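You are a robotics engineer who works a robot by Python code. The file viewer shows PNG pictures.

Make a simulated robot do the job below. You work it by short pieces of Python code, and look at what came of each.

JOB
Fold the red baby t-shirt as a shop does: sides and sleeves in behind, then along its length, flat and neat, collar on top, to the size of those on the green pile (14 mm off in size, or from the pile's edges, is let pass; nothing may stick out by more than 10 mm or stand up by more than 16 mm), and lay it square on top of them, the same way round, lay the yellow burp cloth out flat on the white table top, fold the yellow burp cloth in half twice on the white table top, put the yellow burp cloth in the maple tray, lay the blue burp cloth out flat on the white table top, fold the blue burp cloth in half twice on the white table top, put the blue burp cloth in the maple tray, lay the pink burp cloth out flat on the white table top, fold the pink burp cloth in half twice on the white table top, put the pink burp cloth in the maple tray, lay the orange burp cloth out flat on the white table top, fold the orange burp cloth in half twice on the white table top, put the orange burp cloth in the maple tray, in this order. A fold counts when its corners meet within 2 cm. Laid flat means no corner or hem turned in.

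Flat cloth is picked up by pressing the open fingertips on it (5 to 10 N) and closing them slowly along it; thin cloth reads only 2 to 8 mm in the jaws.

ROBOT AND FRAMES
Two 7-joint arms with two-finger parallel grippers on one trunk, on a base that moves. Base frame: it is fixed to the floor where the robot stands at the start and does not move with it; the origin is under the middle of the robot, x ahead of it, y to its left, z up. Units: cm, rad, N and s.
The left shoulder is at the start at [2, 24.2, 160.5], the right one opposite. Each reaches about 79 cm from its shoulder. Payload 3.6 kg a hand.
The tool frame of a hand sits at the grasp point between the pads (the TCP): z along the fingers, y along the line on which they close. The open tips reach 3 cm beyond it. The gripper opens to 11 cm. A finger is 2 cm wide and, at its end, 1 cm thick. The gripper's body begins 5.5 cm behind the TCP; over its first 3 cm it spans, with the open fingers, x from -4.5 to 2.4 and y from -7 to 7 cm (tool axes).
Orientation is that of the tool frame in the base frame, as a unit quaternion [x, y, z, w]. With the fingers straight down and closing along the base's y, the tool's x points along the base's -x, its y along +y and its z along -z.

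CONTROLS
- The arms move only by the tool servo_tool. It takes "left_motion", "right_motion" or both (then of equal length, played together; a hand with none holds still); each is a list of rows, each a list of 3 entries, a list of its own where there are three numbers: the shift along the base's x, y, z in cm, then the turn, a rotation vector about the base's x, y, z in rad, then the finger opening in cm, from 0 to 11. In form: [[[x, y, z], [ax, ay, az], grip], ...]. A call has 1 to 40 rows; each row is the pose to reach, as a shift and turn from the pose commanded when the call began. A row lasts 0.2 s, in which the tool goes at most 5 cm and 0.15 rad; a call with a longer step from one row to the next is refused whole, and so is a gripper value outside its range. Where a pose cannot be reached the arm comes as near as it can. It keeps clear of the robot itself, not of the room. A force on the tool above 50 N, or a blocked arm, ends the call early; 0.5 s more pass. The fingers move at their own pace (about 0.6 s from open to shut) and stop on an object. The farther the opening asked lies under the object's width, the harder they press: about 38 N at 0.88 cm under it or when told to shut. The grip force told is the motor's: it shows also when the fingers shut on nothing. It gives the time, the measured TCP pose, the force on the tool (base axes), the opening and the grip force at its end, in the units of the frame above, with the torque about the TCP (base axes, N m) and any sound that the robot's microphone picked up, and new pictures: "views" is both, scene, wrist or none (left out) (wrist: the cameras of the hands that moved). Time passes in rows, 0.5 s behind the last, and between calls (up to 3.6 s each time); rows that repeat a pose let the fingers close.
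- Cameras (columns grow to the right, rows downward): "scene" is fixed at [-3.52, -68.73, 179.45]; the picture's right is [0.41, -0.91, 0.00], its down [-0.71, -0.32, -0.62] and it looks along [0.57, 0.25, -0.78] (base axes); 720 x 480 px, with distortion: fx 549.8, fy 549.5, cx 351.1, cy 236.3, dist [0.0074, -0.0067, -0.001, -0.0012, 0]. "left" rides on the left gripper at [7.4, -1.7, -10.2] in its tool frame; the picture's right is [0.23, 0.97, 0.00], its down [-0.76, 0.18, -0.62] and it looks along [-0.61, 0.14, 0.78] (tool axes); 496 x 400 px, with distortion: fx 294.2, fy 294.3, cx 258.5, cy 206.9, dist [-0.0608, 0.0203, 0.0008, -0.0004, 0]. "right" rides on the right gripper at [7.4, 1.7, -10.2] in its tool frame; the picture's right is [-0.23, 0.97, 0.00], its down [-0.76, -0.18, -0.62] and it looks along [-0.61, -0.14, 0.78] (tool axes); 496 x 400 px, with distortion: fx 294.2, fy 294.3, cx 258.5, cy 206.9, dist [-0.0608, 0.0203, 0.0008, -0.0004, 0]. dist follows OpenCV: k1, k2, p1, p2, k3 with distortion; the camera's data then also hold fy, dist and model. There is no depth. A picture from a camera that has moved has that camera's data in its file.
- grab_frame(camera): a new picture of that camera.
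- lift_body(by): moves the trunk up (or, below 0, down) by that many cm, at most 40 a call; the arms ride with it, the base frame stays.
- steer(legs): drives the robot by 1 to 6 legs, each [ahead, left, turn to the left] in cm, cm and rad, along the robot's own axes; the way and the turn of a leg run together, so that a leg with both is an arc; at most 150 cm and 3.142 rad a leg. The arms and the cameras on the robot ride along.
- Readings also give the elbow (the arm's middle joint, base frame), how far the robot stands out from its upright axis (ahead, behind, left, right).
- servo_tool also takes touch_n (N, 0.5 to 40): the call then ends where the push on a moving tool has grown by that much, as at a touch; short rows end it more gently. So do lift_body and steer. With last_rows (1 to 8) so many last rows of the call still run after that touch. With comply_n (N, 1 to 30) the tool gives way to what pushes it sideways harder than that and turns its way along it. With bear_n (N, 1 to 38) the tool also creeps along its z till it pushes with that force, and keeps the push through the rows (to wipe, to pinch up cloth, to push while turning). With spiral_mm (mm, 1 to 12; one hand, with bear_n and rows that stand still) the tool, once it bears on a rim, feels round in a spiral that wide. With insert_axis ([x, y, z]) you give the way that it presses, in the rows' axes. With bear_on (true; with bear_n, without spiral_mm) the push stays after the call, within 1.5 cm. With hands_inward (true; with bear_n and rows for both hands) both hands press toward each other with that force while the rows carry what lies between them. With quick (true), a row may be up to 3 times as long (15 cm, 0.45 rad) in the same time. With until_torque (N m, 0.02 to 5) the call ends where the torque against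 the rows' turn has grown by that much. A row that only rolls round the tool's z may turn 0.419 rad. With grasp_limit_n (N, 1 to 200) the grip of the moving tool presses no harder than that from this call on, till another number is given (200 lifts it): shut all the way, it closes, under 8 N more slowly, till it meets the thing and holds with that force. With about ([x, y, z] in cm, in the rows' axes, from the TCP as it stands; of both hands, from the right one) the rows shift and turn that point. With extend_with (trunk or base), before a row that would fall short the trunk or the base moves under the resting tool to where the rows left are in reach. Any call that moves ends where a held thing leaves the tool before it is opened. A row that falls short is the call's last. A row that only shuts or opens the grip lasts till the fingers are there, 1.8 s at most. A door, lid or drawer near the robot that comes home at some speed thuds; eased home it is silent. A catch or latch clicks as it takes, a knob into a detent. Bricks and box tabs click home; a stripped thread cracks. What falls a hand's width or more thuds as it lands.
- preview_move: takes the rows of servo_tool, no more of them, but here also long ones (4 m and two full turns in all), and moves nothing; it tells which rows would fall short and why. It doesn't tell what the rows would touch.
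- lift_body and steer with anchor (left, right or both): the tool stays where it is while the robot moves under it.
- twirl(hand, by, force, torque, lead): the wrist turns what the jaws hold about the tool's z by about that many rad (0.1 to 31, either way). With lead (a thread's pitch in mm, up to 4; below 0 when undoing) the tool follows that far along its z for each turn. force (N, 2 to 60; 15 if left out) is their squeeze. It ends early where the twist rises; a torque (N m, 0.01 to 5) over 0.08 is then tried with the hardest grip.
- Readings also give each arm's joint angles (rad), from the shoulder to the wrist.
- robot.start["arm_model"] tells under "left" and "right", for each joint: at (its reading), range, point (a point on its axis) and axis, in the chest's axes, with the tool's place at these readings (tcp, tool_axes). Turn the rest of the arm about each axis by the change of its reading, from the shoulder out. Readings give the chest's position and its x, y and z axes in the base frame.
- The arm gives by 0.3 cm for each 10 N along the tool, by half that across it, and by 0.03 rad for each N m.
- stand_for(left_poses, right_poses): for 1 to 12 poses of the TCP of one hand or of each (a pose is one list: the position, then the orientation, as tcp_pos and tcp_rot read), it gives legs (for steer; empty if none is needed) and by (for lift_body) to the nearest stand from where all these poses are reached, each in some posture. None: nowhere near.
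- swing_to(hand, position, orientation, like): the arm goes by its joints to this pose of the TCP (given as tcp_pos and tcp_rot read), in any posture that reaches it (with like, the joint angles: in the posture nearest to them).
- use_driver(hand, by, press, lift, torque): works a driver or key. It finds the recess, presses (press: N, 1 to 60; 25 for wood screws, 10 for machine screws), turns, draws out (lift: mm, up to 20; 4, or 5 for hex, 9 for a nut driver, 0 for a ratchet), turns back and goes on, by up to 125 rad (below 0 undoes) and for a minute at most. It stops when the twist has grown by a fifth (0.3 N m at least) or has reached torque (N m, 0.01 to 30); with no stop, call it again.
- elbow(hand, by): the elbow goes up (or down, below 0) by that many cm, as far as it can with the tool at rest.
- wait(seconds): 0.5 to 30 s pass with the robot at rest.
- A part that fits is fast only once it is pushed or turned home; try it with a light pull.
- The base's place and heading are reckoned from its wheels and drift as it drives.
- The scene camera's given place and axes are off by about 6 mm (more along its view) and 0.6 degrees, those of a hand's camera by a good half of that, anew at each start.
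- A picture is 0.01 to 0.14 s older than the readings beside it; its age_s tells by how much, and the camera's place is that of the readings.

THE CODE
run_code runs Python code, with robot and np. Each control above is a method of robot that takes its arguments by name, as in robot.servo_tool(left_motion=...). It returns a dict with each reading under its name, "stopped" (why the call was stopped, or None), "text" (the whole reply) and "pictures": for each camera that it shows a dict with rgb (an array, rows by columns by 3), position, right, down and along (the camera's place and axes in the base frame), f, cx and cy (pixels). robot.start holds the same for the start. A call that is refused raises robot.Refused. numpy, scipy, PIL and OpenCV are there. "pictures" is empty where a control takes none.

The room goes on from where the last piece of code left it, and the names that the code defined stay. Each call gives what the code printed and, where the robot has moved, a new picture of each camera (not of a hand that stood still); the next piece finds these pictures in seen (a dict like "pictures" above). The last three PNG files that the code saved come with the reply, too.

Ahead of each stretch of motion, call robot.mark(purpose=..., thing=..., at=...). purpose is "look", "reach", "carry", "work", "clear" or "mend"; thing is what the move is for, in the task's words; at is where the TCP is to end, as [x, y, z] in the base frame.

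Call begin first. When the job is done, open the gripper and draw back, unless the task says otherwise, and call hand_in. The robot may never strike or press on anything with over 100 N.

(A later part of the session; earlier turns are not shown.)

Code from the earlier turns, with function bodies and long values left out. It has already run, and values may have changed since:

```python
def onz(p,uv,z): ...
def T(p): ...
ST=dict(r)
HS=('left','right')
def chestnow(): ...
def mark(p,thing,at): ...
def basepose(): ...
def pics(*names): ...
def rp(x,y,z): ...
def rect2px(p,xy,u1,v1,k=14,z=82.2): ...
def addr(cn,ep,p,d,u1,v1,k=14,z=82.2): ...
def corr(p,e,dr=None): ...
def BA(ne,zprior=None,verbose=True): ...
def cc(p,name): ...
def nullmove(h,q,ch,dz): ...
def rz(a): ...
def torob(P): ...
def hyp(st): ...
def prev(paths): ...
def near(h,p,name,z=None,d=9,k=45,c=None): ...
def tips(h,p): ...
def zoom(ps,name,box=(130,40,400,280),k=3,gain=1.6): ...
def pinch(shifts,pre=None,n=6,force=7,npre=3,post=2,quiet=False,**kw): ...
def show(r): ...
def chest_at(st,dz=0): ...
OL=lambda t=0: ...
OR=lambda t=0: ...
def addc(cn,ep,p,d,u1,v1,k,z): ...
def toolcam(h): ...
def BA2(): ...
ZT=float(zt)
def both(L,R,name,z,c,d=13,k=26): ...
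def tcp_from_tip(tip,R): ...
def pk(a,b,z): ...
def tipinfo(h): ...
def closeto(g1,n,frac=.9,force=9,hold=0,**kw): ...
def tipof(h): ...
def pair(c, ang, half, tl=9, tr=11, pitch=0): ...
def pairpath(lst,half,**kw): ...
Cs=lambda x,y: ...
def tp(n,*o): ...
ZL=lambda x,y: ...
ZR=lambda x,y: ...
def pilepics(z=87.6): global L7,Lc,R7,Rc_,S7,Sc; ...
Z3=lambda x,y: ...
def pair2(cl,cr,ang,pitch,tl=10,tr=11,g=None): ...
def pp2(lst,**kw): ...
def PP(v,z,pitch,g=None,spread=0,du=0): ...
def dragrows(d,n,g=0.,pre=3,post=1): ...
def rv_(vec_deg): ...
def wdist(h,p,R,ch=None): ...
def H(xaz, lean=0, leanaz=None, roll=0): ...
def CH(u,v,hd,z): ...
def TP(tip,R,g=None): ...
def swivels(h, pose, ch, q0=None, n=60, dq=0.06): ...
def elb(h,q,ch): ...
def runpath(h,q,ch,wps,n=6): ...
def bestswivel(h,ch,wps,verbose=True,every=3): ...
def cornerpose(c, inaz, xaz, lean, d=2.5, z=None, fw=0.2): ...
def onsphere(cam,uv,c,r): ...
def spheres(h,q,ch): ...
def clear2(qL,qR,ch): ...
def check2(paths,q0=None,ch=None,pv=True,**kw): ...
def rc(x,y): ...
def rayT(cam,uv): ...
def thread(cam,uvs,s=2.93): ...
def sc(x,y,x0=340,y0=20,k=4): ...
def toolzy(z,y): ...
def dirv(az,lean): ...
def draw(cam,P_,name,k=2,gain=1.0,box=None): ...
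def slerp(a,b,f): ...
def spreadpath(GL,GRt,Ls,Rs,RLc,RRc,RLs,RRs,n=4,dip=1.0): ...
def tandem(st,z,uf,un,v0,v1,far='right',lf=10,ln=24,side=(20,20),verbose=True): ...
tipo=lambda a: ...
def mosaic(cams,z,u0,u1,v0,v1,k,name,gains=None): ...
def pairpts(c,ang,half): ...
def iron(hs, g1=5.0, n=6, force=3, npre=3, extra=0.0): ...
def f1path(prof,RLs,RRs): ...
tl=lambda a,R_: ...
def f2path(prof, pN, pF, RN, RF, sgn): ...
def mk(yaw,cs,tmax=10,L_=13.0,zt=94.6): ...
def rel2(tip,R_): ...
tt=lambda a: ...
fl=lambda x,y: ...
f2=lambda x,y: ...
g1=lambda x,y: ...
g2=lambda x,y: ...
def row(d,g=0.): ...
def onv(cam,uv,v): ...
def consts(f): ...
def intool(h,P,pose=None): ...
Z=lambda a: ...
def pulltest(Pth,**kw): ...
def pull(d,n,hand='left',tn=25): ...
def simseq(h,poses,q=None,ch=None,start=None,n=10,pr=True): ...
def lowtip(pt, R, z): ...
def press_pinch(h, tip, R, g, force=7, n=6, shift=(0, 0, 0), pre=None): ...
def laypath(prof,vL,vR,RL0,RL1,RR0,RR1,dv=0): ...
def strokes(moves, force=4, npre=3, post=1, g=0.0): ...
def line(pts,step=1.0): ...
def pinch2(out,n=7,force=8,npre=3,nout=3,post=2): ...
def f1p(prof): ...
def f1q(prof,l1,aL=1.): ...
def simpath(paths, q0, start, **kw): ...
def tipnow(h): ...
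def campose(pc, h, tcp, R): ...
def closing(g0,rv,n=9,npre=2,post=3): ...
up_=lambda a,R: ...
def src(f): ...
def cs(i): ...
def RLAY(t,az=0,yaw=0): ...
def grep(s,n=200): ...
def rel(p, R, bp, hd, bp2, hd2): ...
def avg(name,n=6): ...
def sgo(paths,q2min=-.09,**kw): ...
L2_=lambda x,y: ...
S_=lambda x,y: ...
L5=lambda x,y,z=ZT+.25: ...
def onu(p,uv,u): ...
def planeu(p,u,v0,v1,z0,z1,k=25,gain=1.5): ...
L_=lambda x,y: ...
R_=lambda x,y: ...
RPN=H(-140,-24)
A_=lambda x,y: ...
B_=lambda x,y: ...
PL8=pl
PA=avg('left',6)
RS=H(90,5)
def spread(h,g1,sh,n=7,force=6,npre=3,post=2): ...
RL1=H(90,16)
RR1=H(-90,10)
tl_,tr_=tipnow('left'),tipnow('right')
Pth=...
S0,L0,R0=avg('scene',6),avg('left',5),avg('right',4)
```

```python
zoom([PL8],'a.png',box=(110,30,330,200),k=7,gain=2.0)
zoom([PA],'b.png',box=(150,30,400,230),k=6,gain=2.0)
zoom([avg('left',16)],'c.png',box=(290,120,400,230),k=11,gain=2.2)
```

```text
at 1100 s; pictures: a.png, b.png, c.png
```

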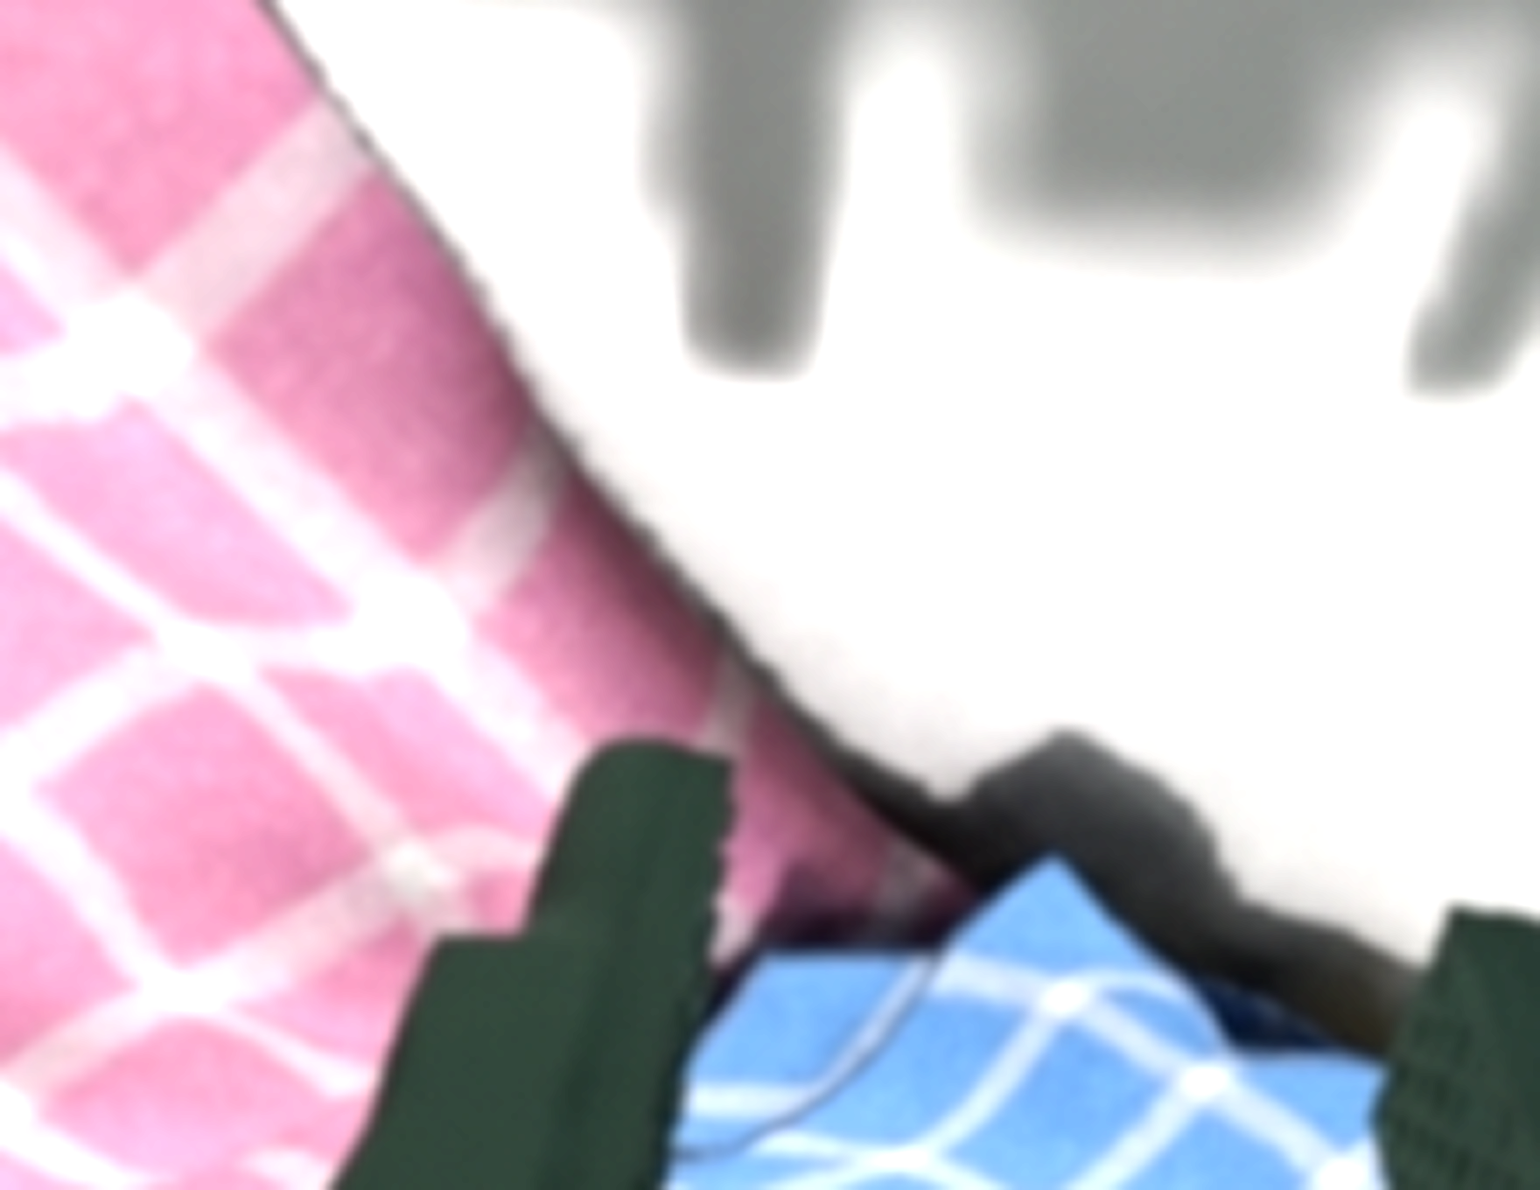

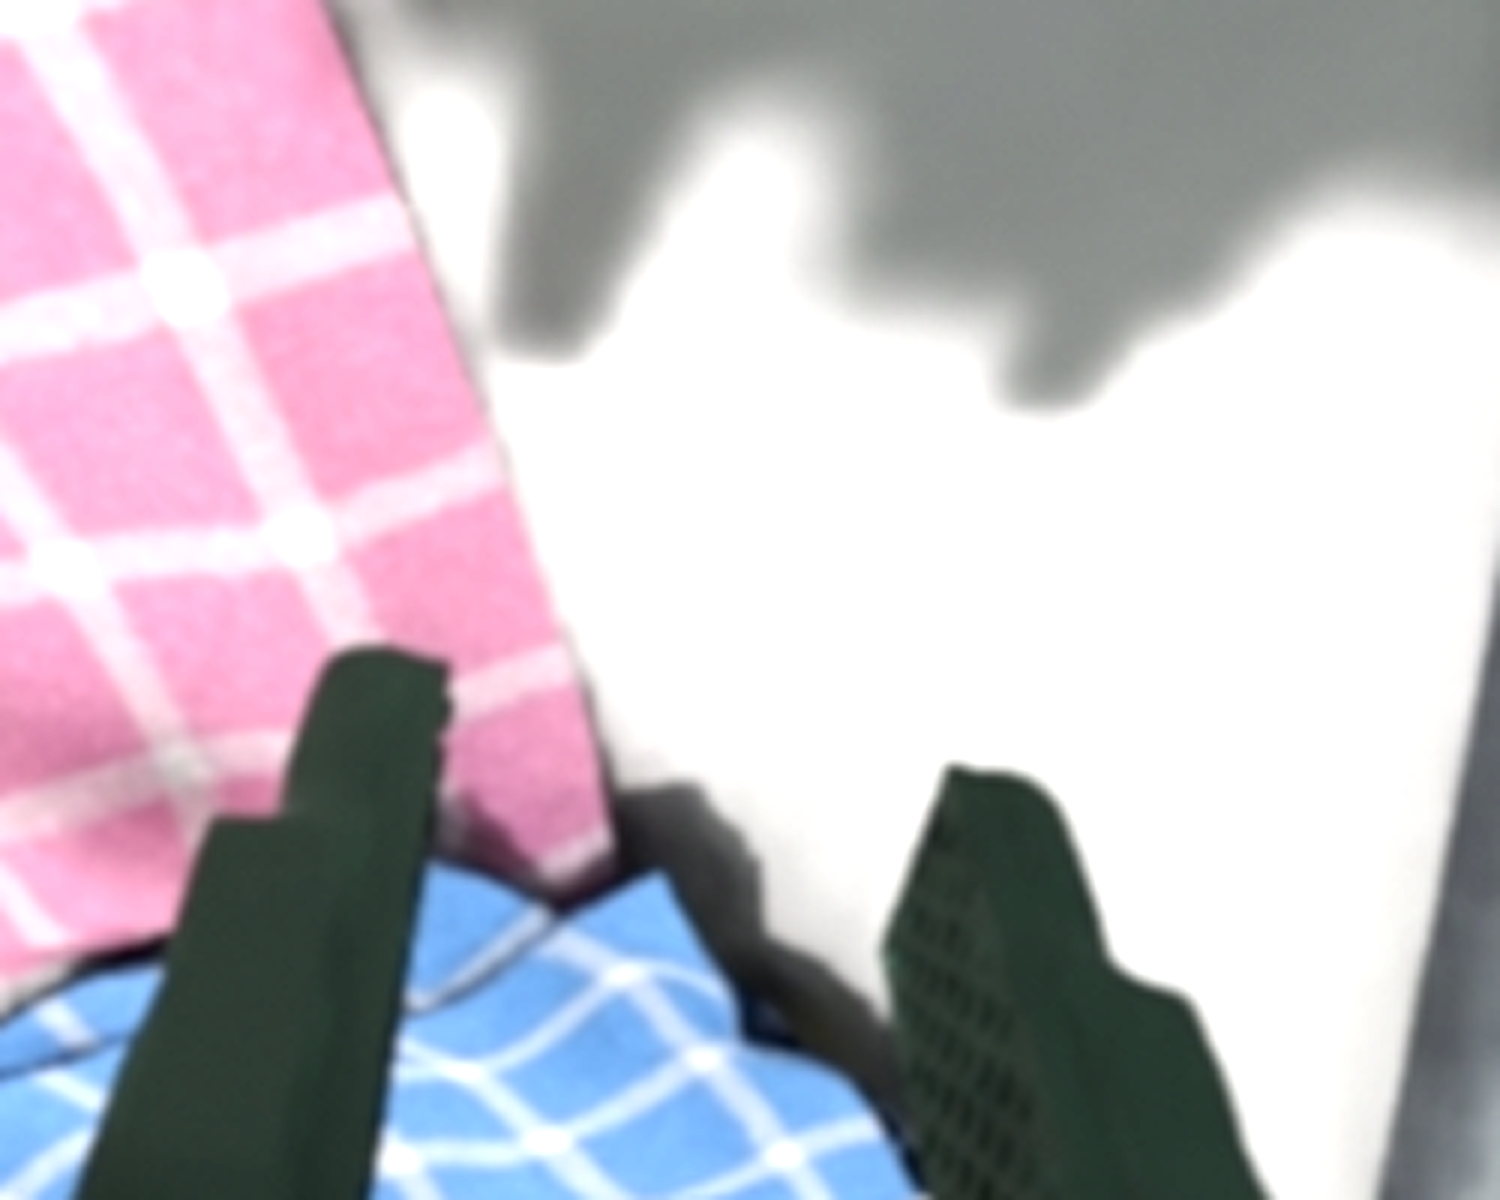

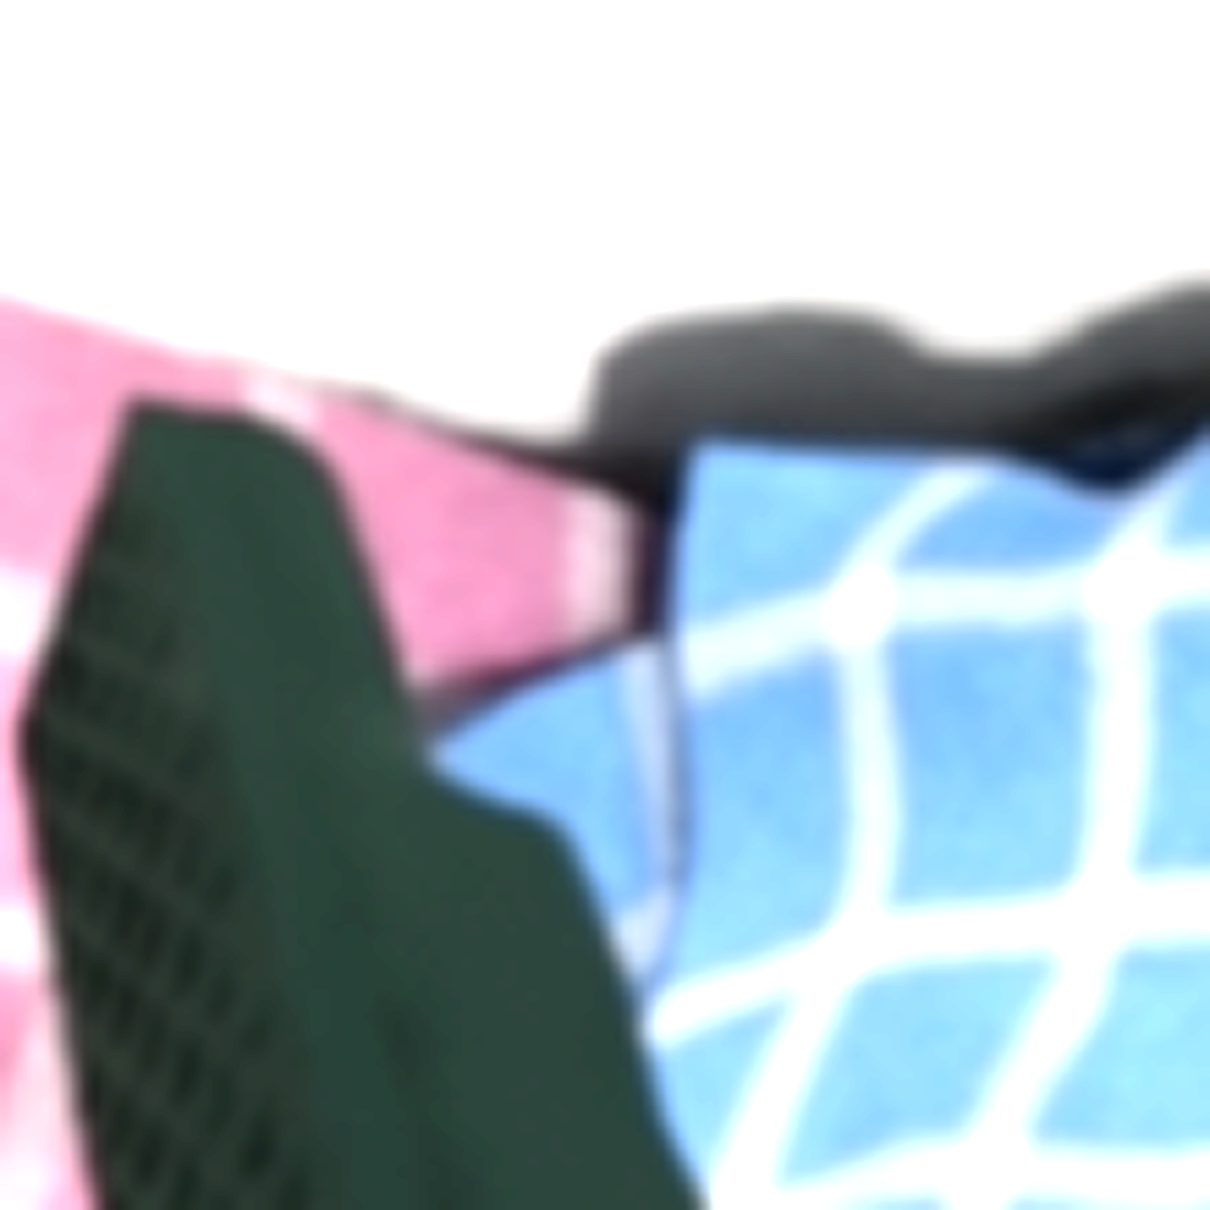

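```python
RN=H(180,24,0);RF=H(0,10)
def simtwo(paths,q0,ch,pr=True):
    out={}
    for h in HS:
        if h in paths: out[h]=simseq(h,paths[h],q=q0[h],ch=ch,pr=pr)
    if len(out)==2: print('   clear',[round(clear2(a,b,ch)[0],1) for a,b in zip(out['left'],out['right'])])
    return out
q0={h:ST[h+'_joint angles'] for h in HS}
for uN,bp in[(76.7,(39,-4.25,12.6)),(76.7,(42,-1,24)),(72,(39,-4.25,12.6))]:
    print('=====',uN,bp)
    pN=np.array([uN,17.4,ZT+.85]);pF=np.array([uN+10,17.4,ZT+.55]);uc=uN+5
    prof=[(uc,17.4,ZT+.55,0,0),(uc,22,88,0,-15),(uc,28,92.5,0,-32),(uc,22,87.5,0,-38),(uc,15,81.4,0,-38)]
    simtwo(f2path(prof,pN,pF,RN,RF,1),q0,CH(*bp,125.8))
```

```text
===== 76.7 (39, -4.25, 12.6)
   l [75.5 17.4 83.5] q [ 0.04  0.03 -0.33  1.95  0.52 -1.79  0.67] elb [40. 21. 94.] maxv 38.6 marg 0.43 q4min 1.78 err 0.0
   l [75.5 21.3 90.9] q [ 0.1  -0.03 -0.33  2.12  0.43 -2.14  0.68] elb [42. 19. 95.] maxv 26.9 marg 0.37 q4min 1.97 err 0.0
   l [75.5 26.5 95.1] q [ 0.17  0.05 -0.37  2.16  0.31 -2.27  0.63] elb [44. 22. 95.] maxv 29.7 marg 0.35 q4min 2.12 err 0.0
   l [75.5 20.3 90. ] q [ 0.15  0.04 -0.62  1.97  0.07 -2.16  0.81] elb [43. 21. 95.] maxv 29.0 marg 0.36 q4min 1.97 err 0.0
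   l [75.5 13.3 83.9] q [ 0.15 -0.05 -0.78  1.69 -0.07 -2.05  0.98] elb [43. 18. 95.] maxv 26.7 marg 0.35 q4min 1.69 err 0.0
   r [86.2 17.4 83.4] q [ 1.17 -0.4  -1.69  0.29  1.52 -1.33 -1.63] elb [ 69.  -7. 113.] maxv 24.2 marg 0.00 q4min 0.29 err 6.6
   r [86.2 21.2 90.9] q [ 1.3  -0.26 -1.61  0.82  1.51 -1.28 -1.39] elb [ 74. -10. 115.] maxv 26.8 marg 0.00 q4min 0.40 err 2.8
   r [86.2 26.4 95. ] q [ 1.3  -0.24 -1.53  0.87  1.42 -1.01 -1.44] elb [ 74. -11. 115.] maxv 29.5 marg 0.15 q4min 0.83 err 0.0
   r [86.2 20.2 89.8] q [ 1.18  0.02 -1.57  1.17  1.23 -0.82 -1.4 ] elb [ 76. -19. 111.] maxv 28.9 marg 0.19 q4min 0.91 err 0.0
   r [86.2 13.2 83.7] q [ 1.08  0.2  -1.61  1.26  1.14 -0.68 -1.47] elb [ 75. -24. 108.] maxv 22.7 marg 0.44 q4min 1.18 err 0.0
   clear [np.float64(6.7), np.float64(3.1), np.float64(3.1), np.float64(3.1), np.float64(3.1)]
===== 76.7 (42, -1, 24)
   l [75.5 17.4 83.5] q [ 0.07 -0.06 -0.55  1.88  0.44 -1.78  0.66] elb [40. 21. 95.] maxv 44.6 marg 0.34 q4min 1.79 err 0.0
   l [75.5 21.3 90.9] q [ 0.11 -0.13 -0.56  2.04  0.34 -2.12  0.66] elb [42. 19. 95.] maxv 28.4 marg 0.27 q4min 1.90 err 0.0
   l [75.5 26.5 95.1] q [ 0.2  -0.06 -0.6   2.08  0.21 -2.24  0.61] elb [43. 22. 95.] maxv 29.7 marg 0.28 q4min 2.04 err 0.0
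   l [75.5 20.3 90. ] q [ 0.17 -0.07 -0.83  1.87 -0.   -2.14  0.8 ] elb [43. 21. 95.] maxv 29.0 marg 0.33 q4min 1.87 err 0.0
   l [75.5 13.3 83.9] q [ 0.17 -0.16 -0.97  1.57 -0.12 -2.02  0.98] elb [43. 18. 95.] maxv 28.4 marg 0.24 q4min 1.57 err 0.0
   r [86.2 17.4 83.4] q [ 1.24  0.1  -1.75  1.23  1.48 -1.5  -1.  ] elb [ 82. -10. 112.] maxv 25.9 marg 0.44 q4min 1.23 err 0.0
   r [86.2 21.2 90.9] q [ 1.31  0.19 -1.65  1.45  1.41 -1.38 -0.94] elb [ 84. -12. 115.] maxv 26.8 marg 0.51 q4min 1.26 err 0.0
   r [86.2 26.4 95. ] q [ 1.28  0.2  -1.54  1.48  1.22 -1.15 -0.97] elb [ 84. -12. 114.] maxv 29.5 marg 0.59 q4min 1.45 err 0.0
   r [86.2 20.2 89.8] q [ 1.12  0.41 -1.55  1.65  0.96 -0.93 -0.98] elb [ 84. -20. 110.] maxv 28.9 marg 0.62 q4min 1.50 err 0.0
   r [86.2 13.2 83.7] q [ 0.99  0.58 -1.58  1.69  0.8  -0.76 -1.05] elb [ 82. -26. 108.] maxv 22.7 marg 0.83 q4min 1.65 err 0.0
   clear [np.float64(3.1), np.float64(3.1), np.float64(3.1), np.float64(3.1), np.float64(3.1)]
===== 72 (39, -4.25, 12.6)
   l [70.8 17.4 83.5] q [-0.11  0.07 -0.34  2.1   0.5  -1.78  0.67] elb [35. 21. 95.] maxv 38.7 marg 0.41 q4min 1.80 err 0.0
   l [70.8 21.3 90.9] q [-0.04 -0.   -0.34  2.27  0.42 -2.15  0.67] elb [37. 19. 94.] maxv 26.9 marg 0.24 q4min 2.12 err 0.0
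   l [70.8 26.5 95.1] q [ 0.03  0.08 -0.37  2.32  0.28 -2.28  0.62] elb [39. 22. 94.] maxv 29.7 marg 0.19 q4min 2.28 err 0.0
   l [70.8 20.3 90. ] q [ 0.01  0.08 -0.64  2.11  0.02 -2.18  0.81] elb [38. 21. 94.] maxv 29.0 marg 0.21 q4min 2.11 err 0.0
   l [70.8 13.3 83.9] q [ 0.02 -0.01 -0.8   1.83 -0.13 -2.07  0.99] elb [39. 18. 94.] maxv 26.9 marg 0.40 q4min 1.83 err 0.0
   r [81.5 17.4 83.4] q [ 1.19 -0.33 -1.75  0.76  1.5  -1.45 -1.26] elb [ 71.  -9. 112.] maxv 24.9 marg 0.07 q4min 0.76 err 0.0
   r [81.5 21.2 90.9] q [ 1.29 -0.2  -1.65  1.06  1.46 -1.34 -1.16] elb [ 74. -12. 115.] maxv 26.8 marg 0.09 q4min 0.80 err 0.0
   r [81.5 26.4 95. ] q [ 1.28 -0.2  -1.57  1.1   1.3  -1.08 -1.19] elb [ 74. -12. 115.] maxv 29.5 marg 0.20 q4min 1.07 err 0.0
   r [81.5 20.2 89.8] q [ 1.16  0.05 -1.61  1.35  1.07 -0.89 -1.16] elb [ 75. -20. 111.] maxv 28.9 marg 0.23 q4min 1.13 err 0.0
   r [81.5 13.2 83.7] q [ 1.05  0.24 -1.65  1.44  0.94 -0.75 -1.21] elb [ 75. -26. 108.] maxv 22.7 marg 0.47 q4min 1.37 err 0.0
   clear [np.float64(3.1), np.float64(3.1), np.float64(3.1), np.float64(3.1), np.float64(3.1)]
at 1100 s; pictures: none, as the robot has not moved
```

```python
pL=np.array([82.4,29.5,ZT+.44]);pR=np.array([81.65,5.1,ZT+.32])
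mark('reach','pink burp cloth',tcp_from_tip(pR,RR1))
Pth={'left':[TP(pL+[0,-.2,2],RL1,3.4),TP(pL+[0,0,.12],RL1,3.4)],'right':[TP(pR+[0,.2,2],RR1,3.4),TP(pR+[0,0,.12],RR1,3.4)]}
check2(Pth,pv=False)
r=sgo(Pth,step=[3,1.5],quiet=True)
P0=pics('left','right')
r=pinch2({'left':[0,.4,0],'right':[0,-.4,0]})
P=pics('left','right');zoom(P0,'a.png',box=(0,0,496,300),k=2,gain=1.5);zoom(P,'b.png',box=(0,0,496,300),k=2,gain=1.5);print(tipnow('left'),tipnow('right'))
```

```text
left q_end [ 0.6   0.28 -0.61  1.43  1.04 -2.25 -0.5 ] elb [ 54.5  30.9 100.1] | arm max v 39.0, elbow min z 99.8, q2min 0.28 q4min 1.43 q6 -2.36..-2.25 err 0.0
  right q_end [ 1.29 -0.02 -1.84  1.18  1.79 -1.64  0.44] elb [ 77.4 -17.4 113.3] | arm max v 13.9, elbow min z 113.3, q2min -0.02 q4min 1.18 q6 -1.75..-1.64 err 0.0
  clearance 4.5 (11, 11) row 2
t=1105.8 stopped: None
  > stops so far: 4, the hardest at 51 N
  left [82.48 29.17 83.27] z [ 0.    0.27 -0.96] F [ 2.09 -3.68  7.2 ] op 0.22 38.1 elb [ 54.62  31.03 100.22] q [ 0.61  0.29 -0.61  1.42  1.04 -2.22 -0.53]
  right [81.5   5.34 83.22] z [ 0.   -0.17 -0.99] F [-0.87  1.85  7.8 ] op 0.22 37.4 elb [ 77.53 -17.85 113.22] q [ 1.28 -0.   -1.84  1.19  1.78 -1.64  0.45]
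[82.48 29.98 80.38] [81.51  4.83 80.26]
at 1106 s; pictures: scene, right, left, a.png, b.png
```

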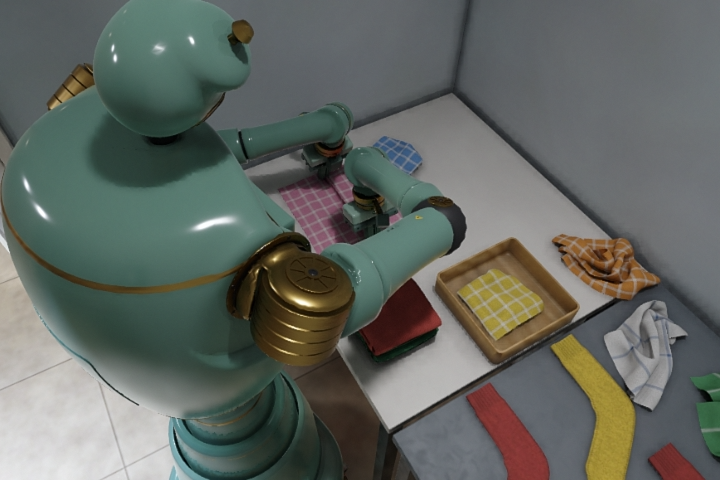

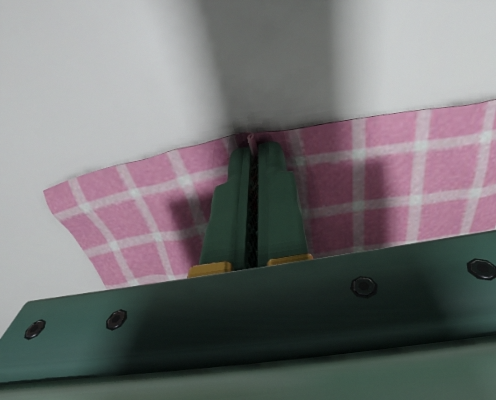

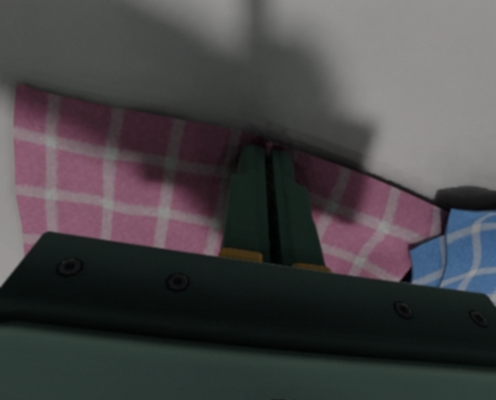

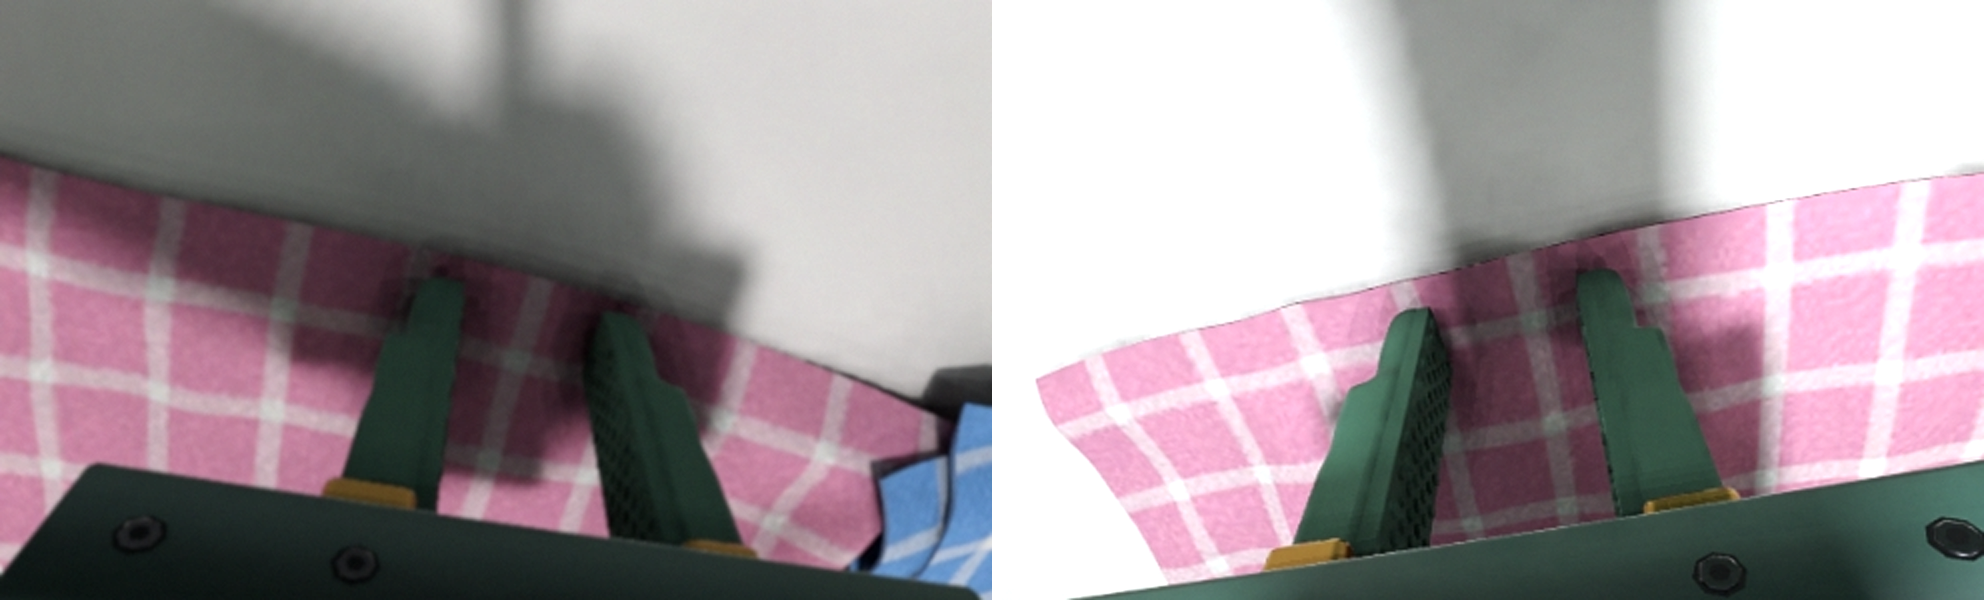

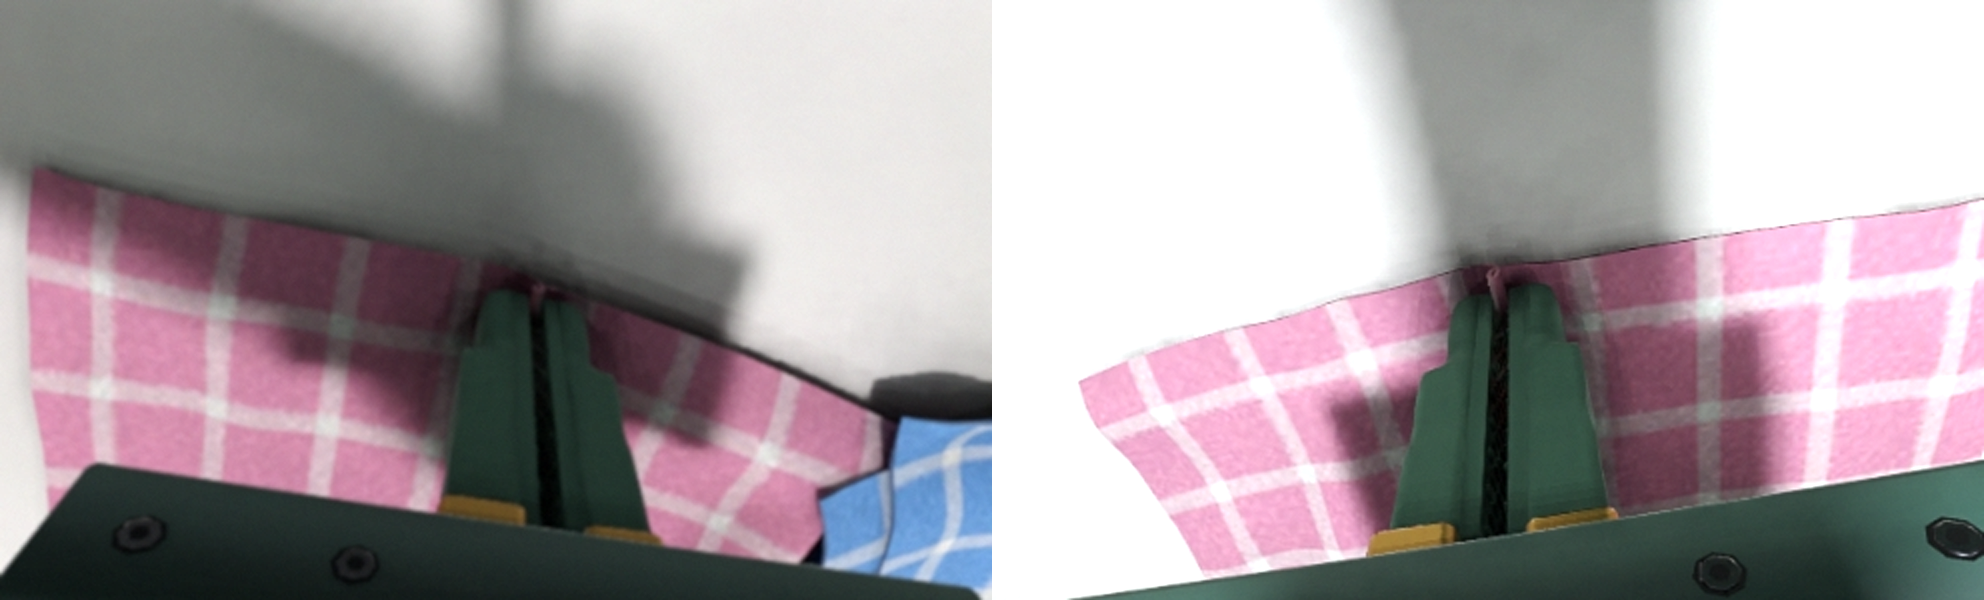

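```python
pL=tipnow('left');pR=tipnow('right');sepv=pL[1]-pR[1]-.2;vc0=(pL[1]+pR[1])/2
def f1p(prof,du=.4):
    return {'left':[TP([u_+du,v_+sepv/2,z_+.13],tl(a,RL1),0) for u_,v_,z_,a in prof],'right':[TP([u_-du,v_-sepv/2,z_],tl(a,RR1),0) for u_,v_,z_,a in prof]}
profA=[(82,vc0,80.9,0),(82.8,vc0-.3,84.5,3),(85.5,vc0-.7,89,9),(89,vc0-1,92,14),(92.5,vc0-1.2,93.8,17)]
Pth=f1p(profA);check2(Pth,pv=False)
mark('work','pink burp cloth',Pth['right'][-1][0])
r=sgo(Pth,step=[.5,2,2.8,2.8,2.5])
P=pics('scene','left','right');zoom(P[1:],'a.png',box=(0,0,496,300),k=2,gain=1.6);zoom([P[0]],'b.png',box=(260,100,460,260),k=7,gain=1.6)
```

```text
left q_end [ 0.85  0.22 -0.57  1.45  1.02 -2.24 -0.49] elb [ 60.5  30.5 104.7] | arm max v 37.1, elbow min z 100.2, q2min 0.22 q4min 1.45 q6 -2.43..-2.24 err 0.0
  right q_end [ 1.57  0.09 -1.8   1.33  1.78 -1.78  0.54] elb [ 80.4 -19.9 121.9] | arm max v 13.5, elbow min z 113.9, q2min 0.00 q4min 1.22 q6 -1.78..-1.66 err 0.0
  clearance 5.4 (11, 11) row 0
t=1108.6 stopped: None
  > stops so far: 4, the hardest at 51 N
  left [92.16 27.92 96.36] z [ 0.28  0.28 -0.92] F [ 0.29 -1.9   0.8 ] op 0.22 38.4 elb [ 60.36  30.21 104.72] q [ 0.84  0.23 -0.57  1.45  1.01 -2.23 -0.5 ]
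  right [91.45  4.02 96.47] z [ 0.28 -0.18 -0.94] F [ 0.32  2.1  -1.  ] op 0.22 38.0 elb [ 80.37 -19.91 122.  ] q [ 1.56  0.09 -1.8   1.32  1.78 -1.79  0.53]
at 1110 s; pictures: scene, right, left, a.png, b.png
```

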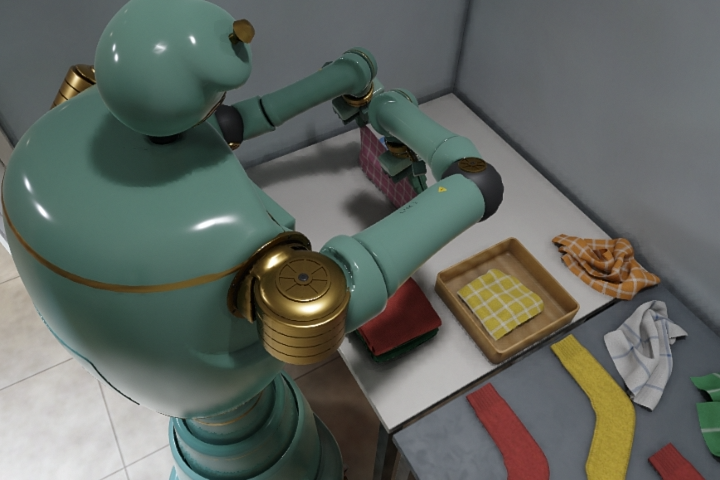

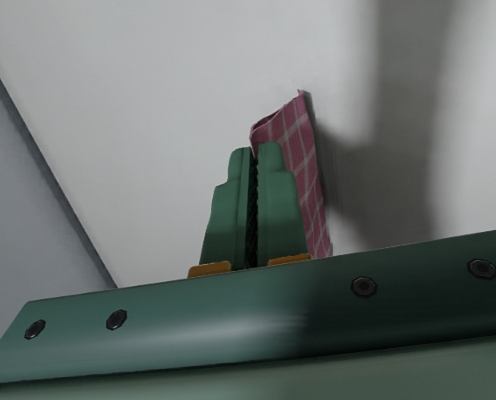

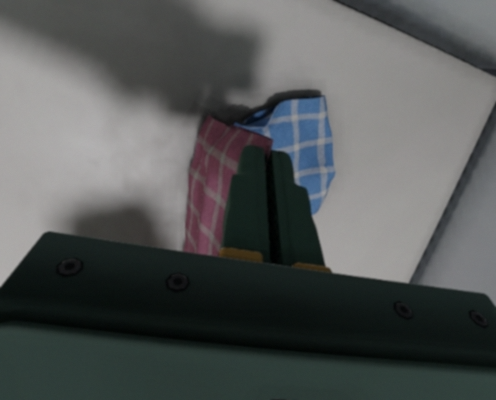

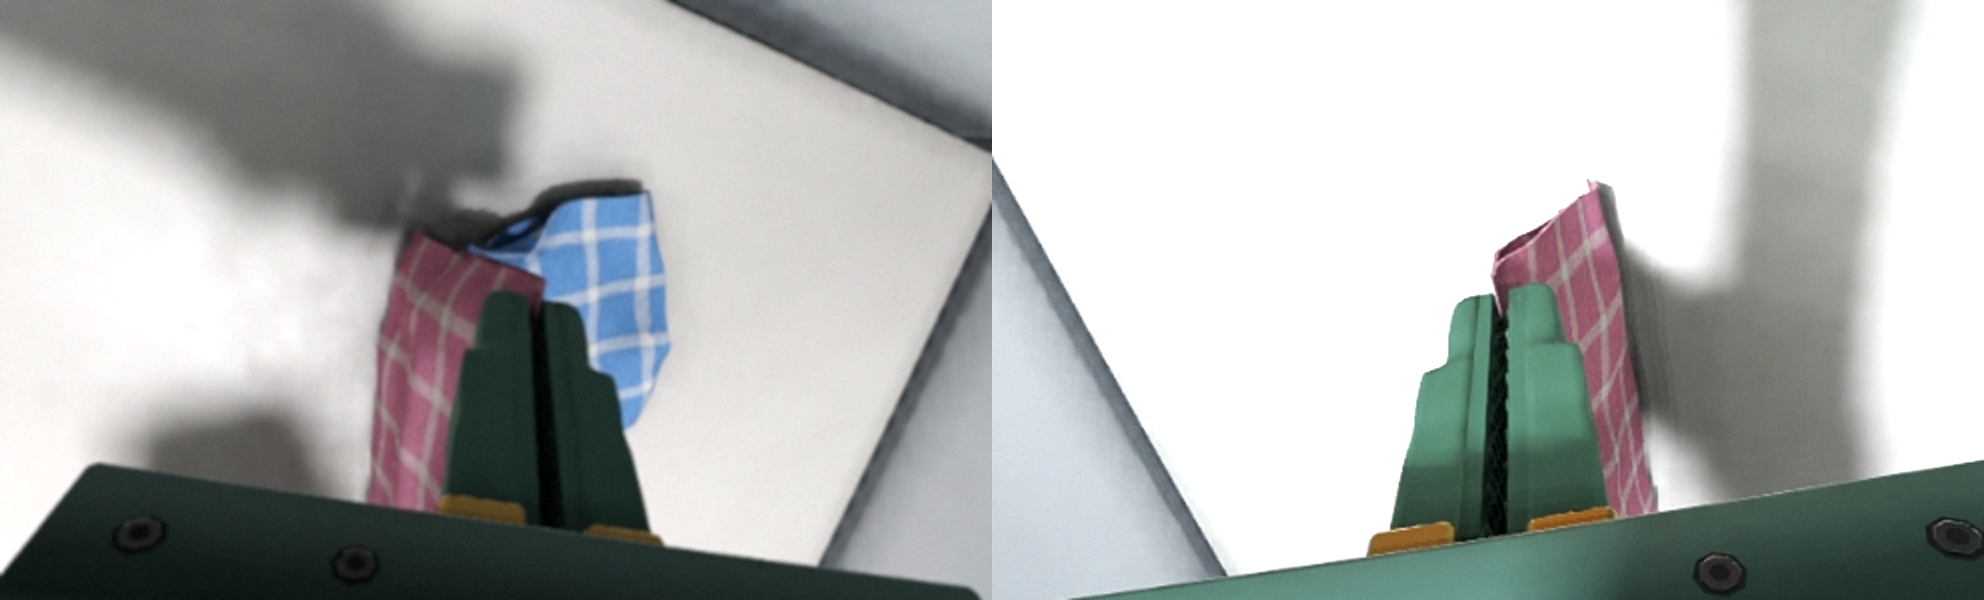

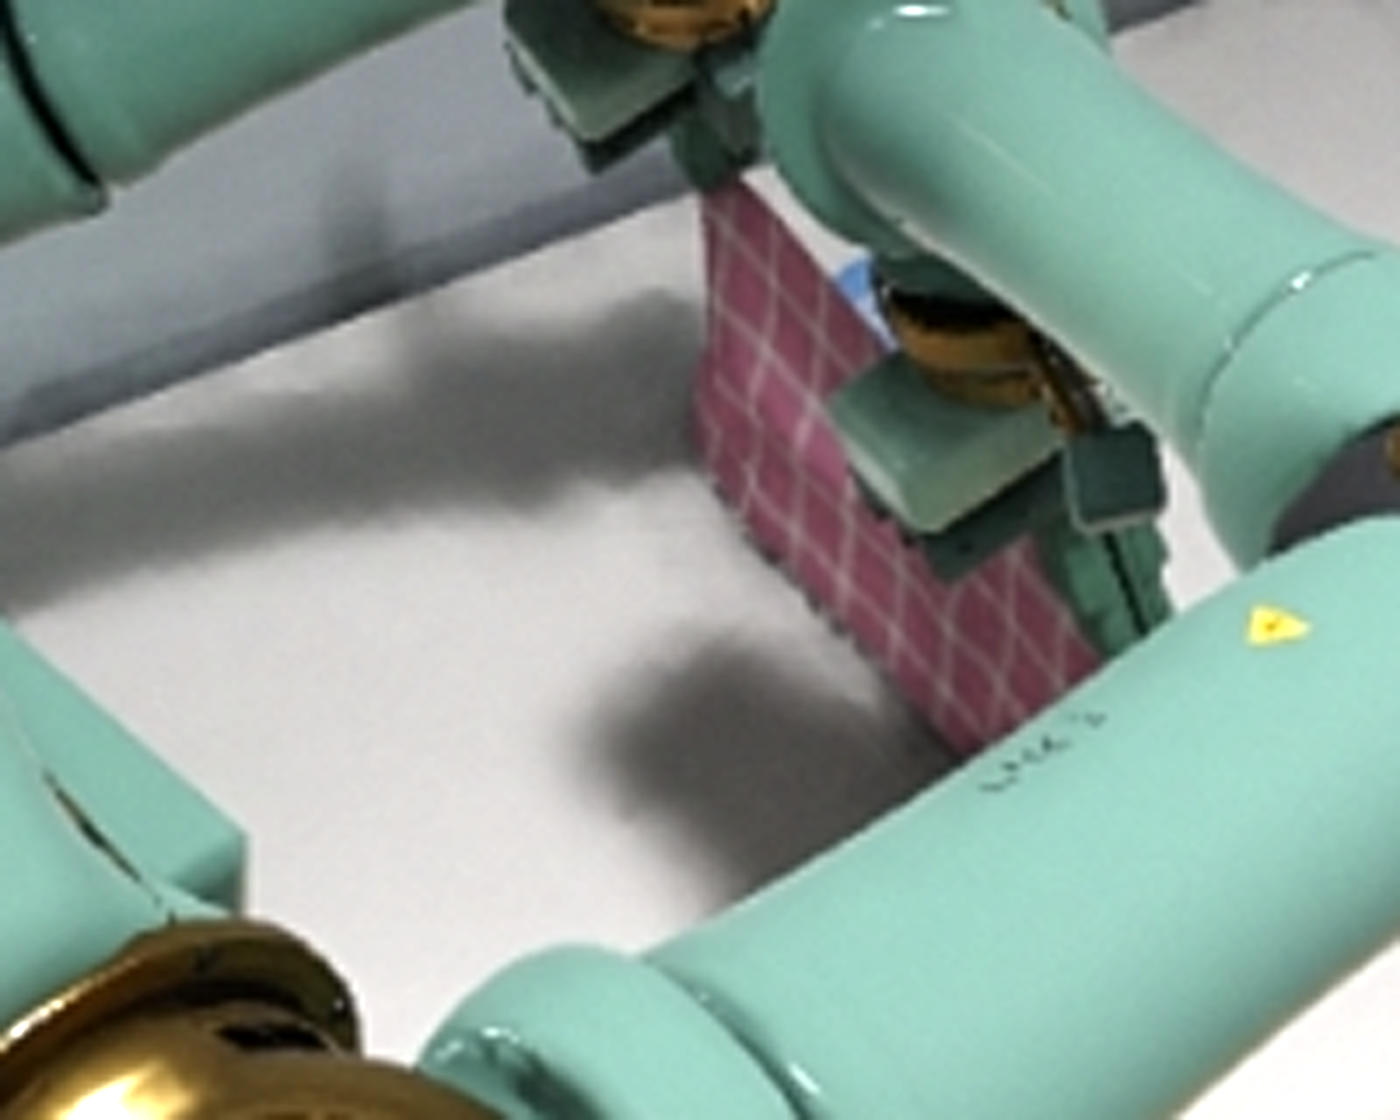

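```python
S0,L0,R0=avg('scene',8),avg('left',8),avg('right',6)
zoom([L0],'a.png',box=(170,80,350,240),k=8,gain=2.2);zoom([R0],'b.png',box=(230,70,370,270),k=6,gain=1.7)
ps,pl,pr=cc(S0,'scene'),cc(L0,'left'),cc(R0,'right')
tp('nl',(pl,(209,116)),(ps,(260+697/7,100+440/7)))
for z in(80,81,82): print(z,T(onz(pl,(209,116),z)).round(1),T(onz(pr,(302,92),z)).round(1),T(onz(ps,(260+697/7,100+440/7),z)).round(1))
```

```text
nl [92.7  29.3  80.03] [0.25, 0.25]
80 [93.  29.2 80. ] [92.7  2.6 80. ] [92.5 29.3 80. ]
81 [92.7 29.3 81. ] [92.5  2.5 81. ] [91.9 28.5 81. ]
82 [92.5 29.4 82. ] [92.3  2.3 82. ] [91.4 27.6 82. ]
at 1110 s; pictures: a.png, b.png
```

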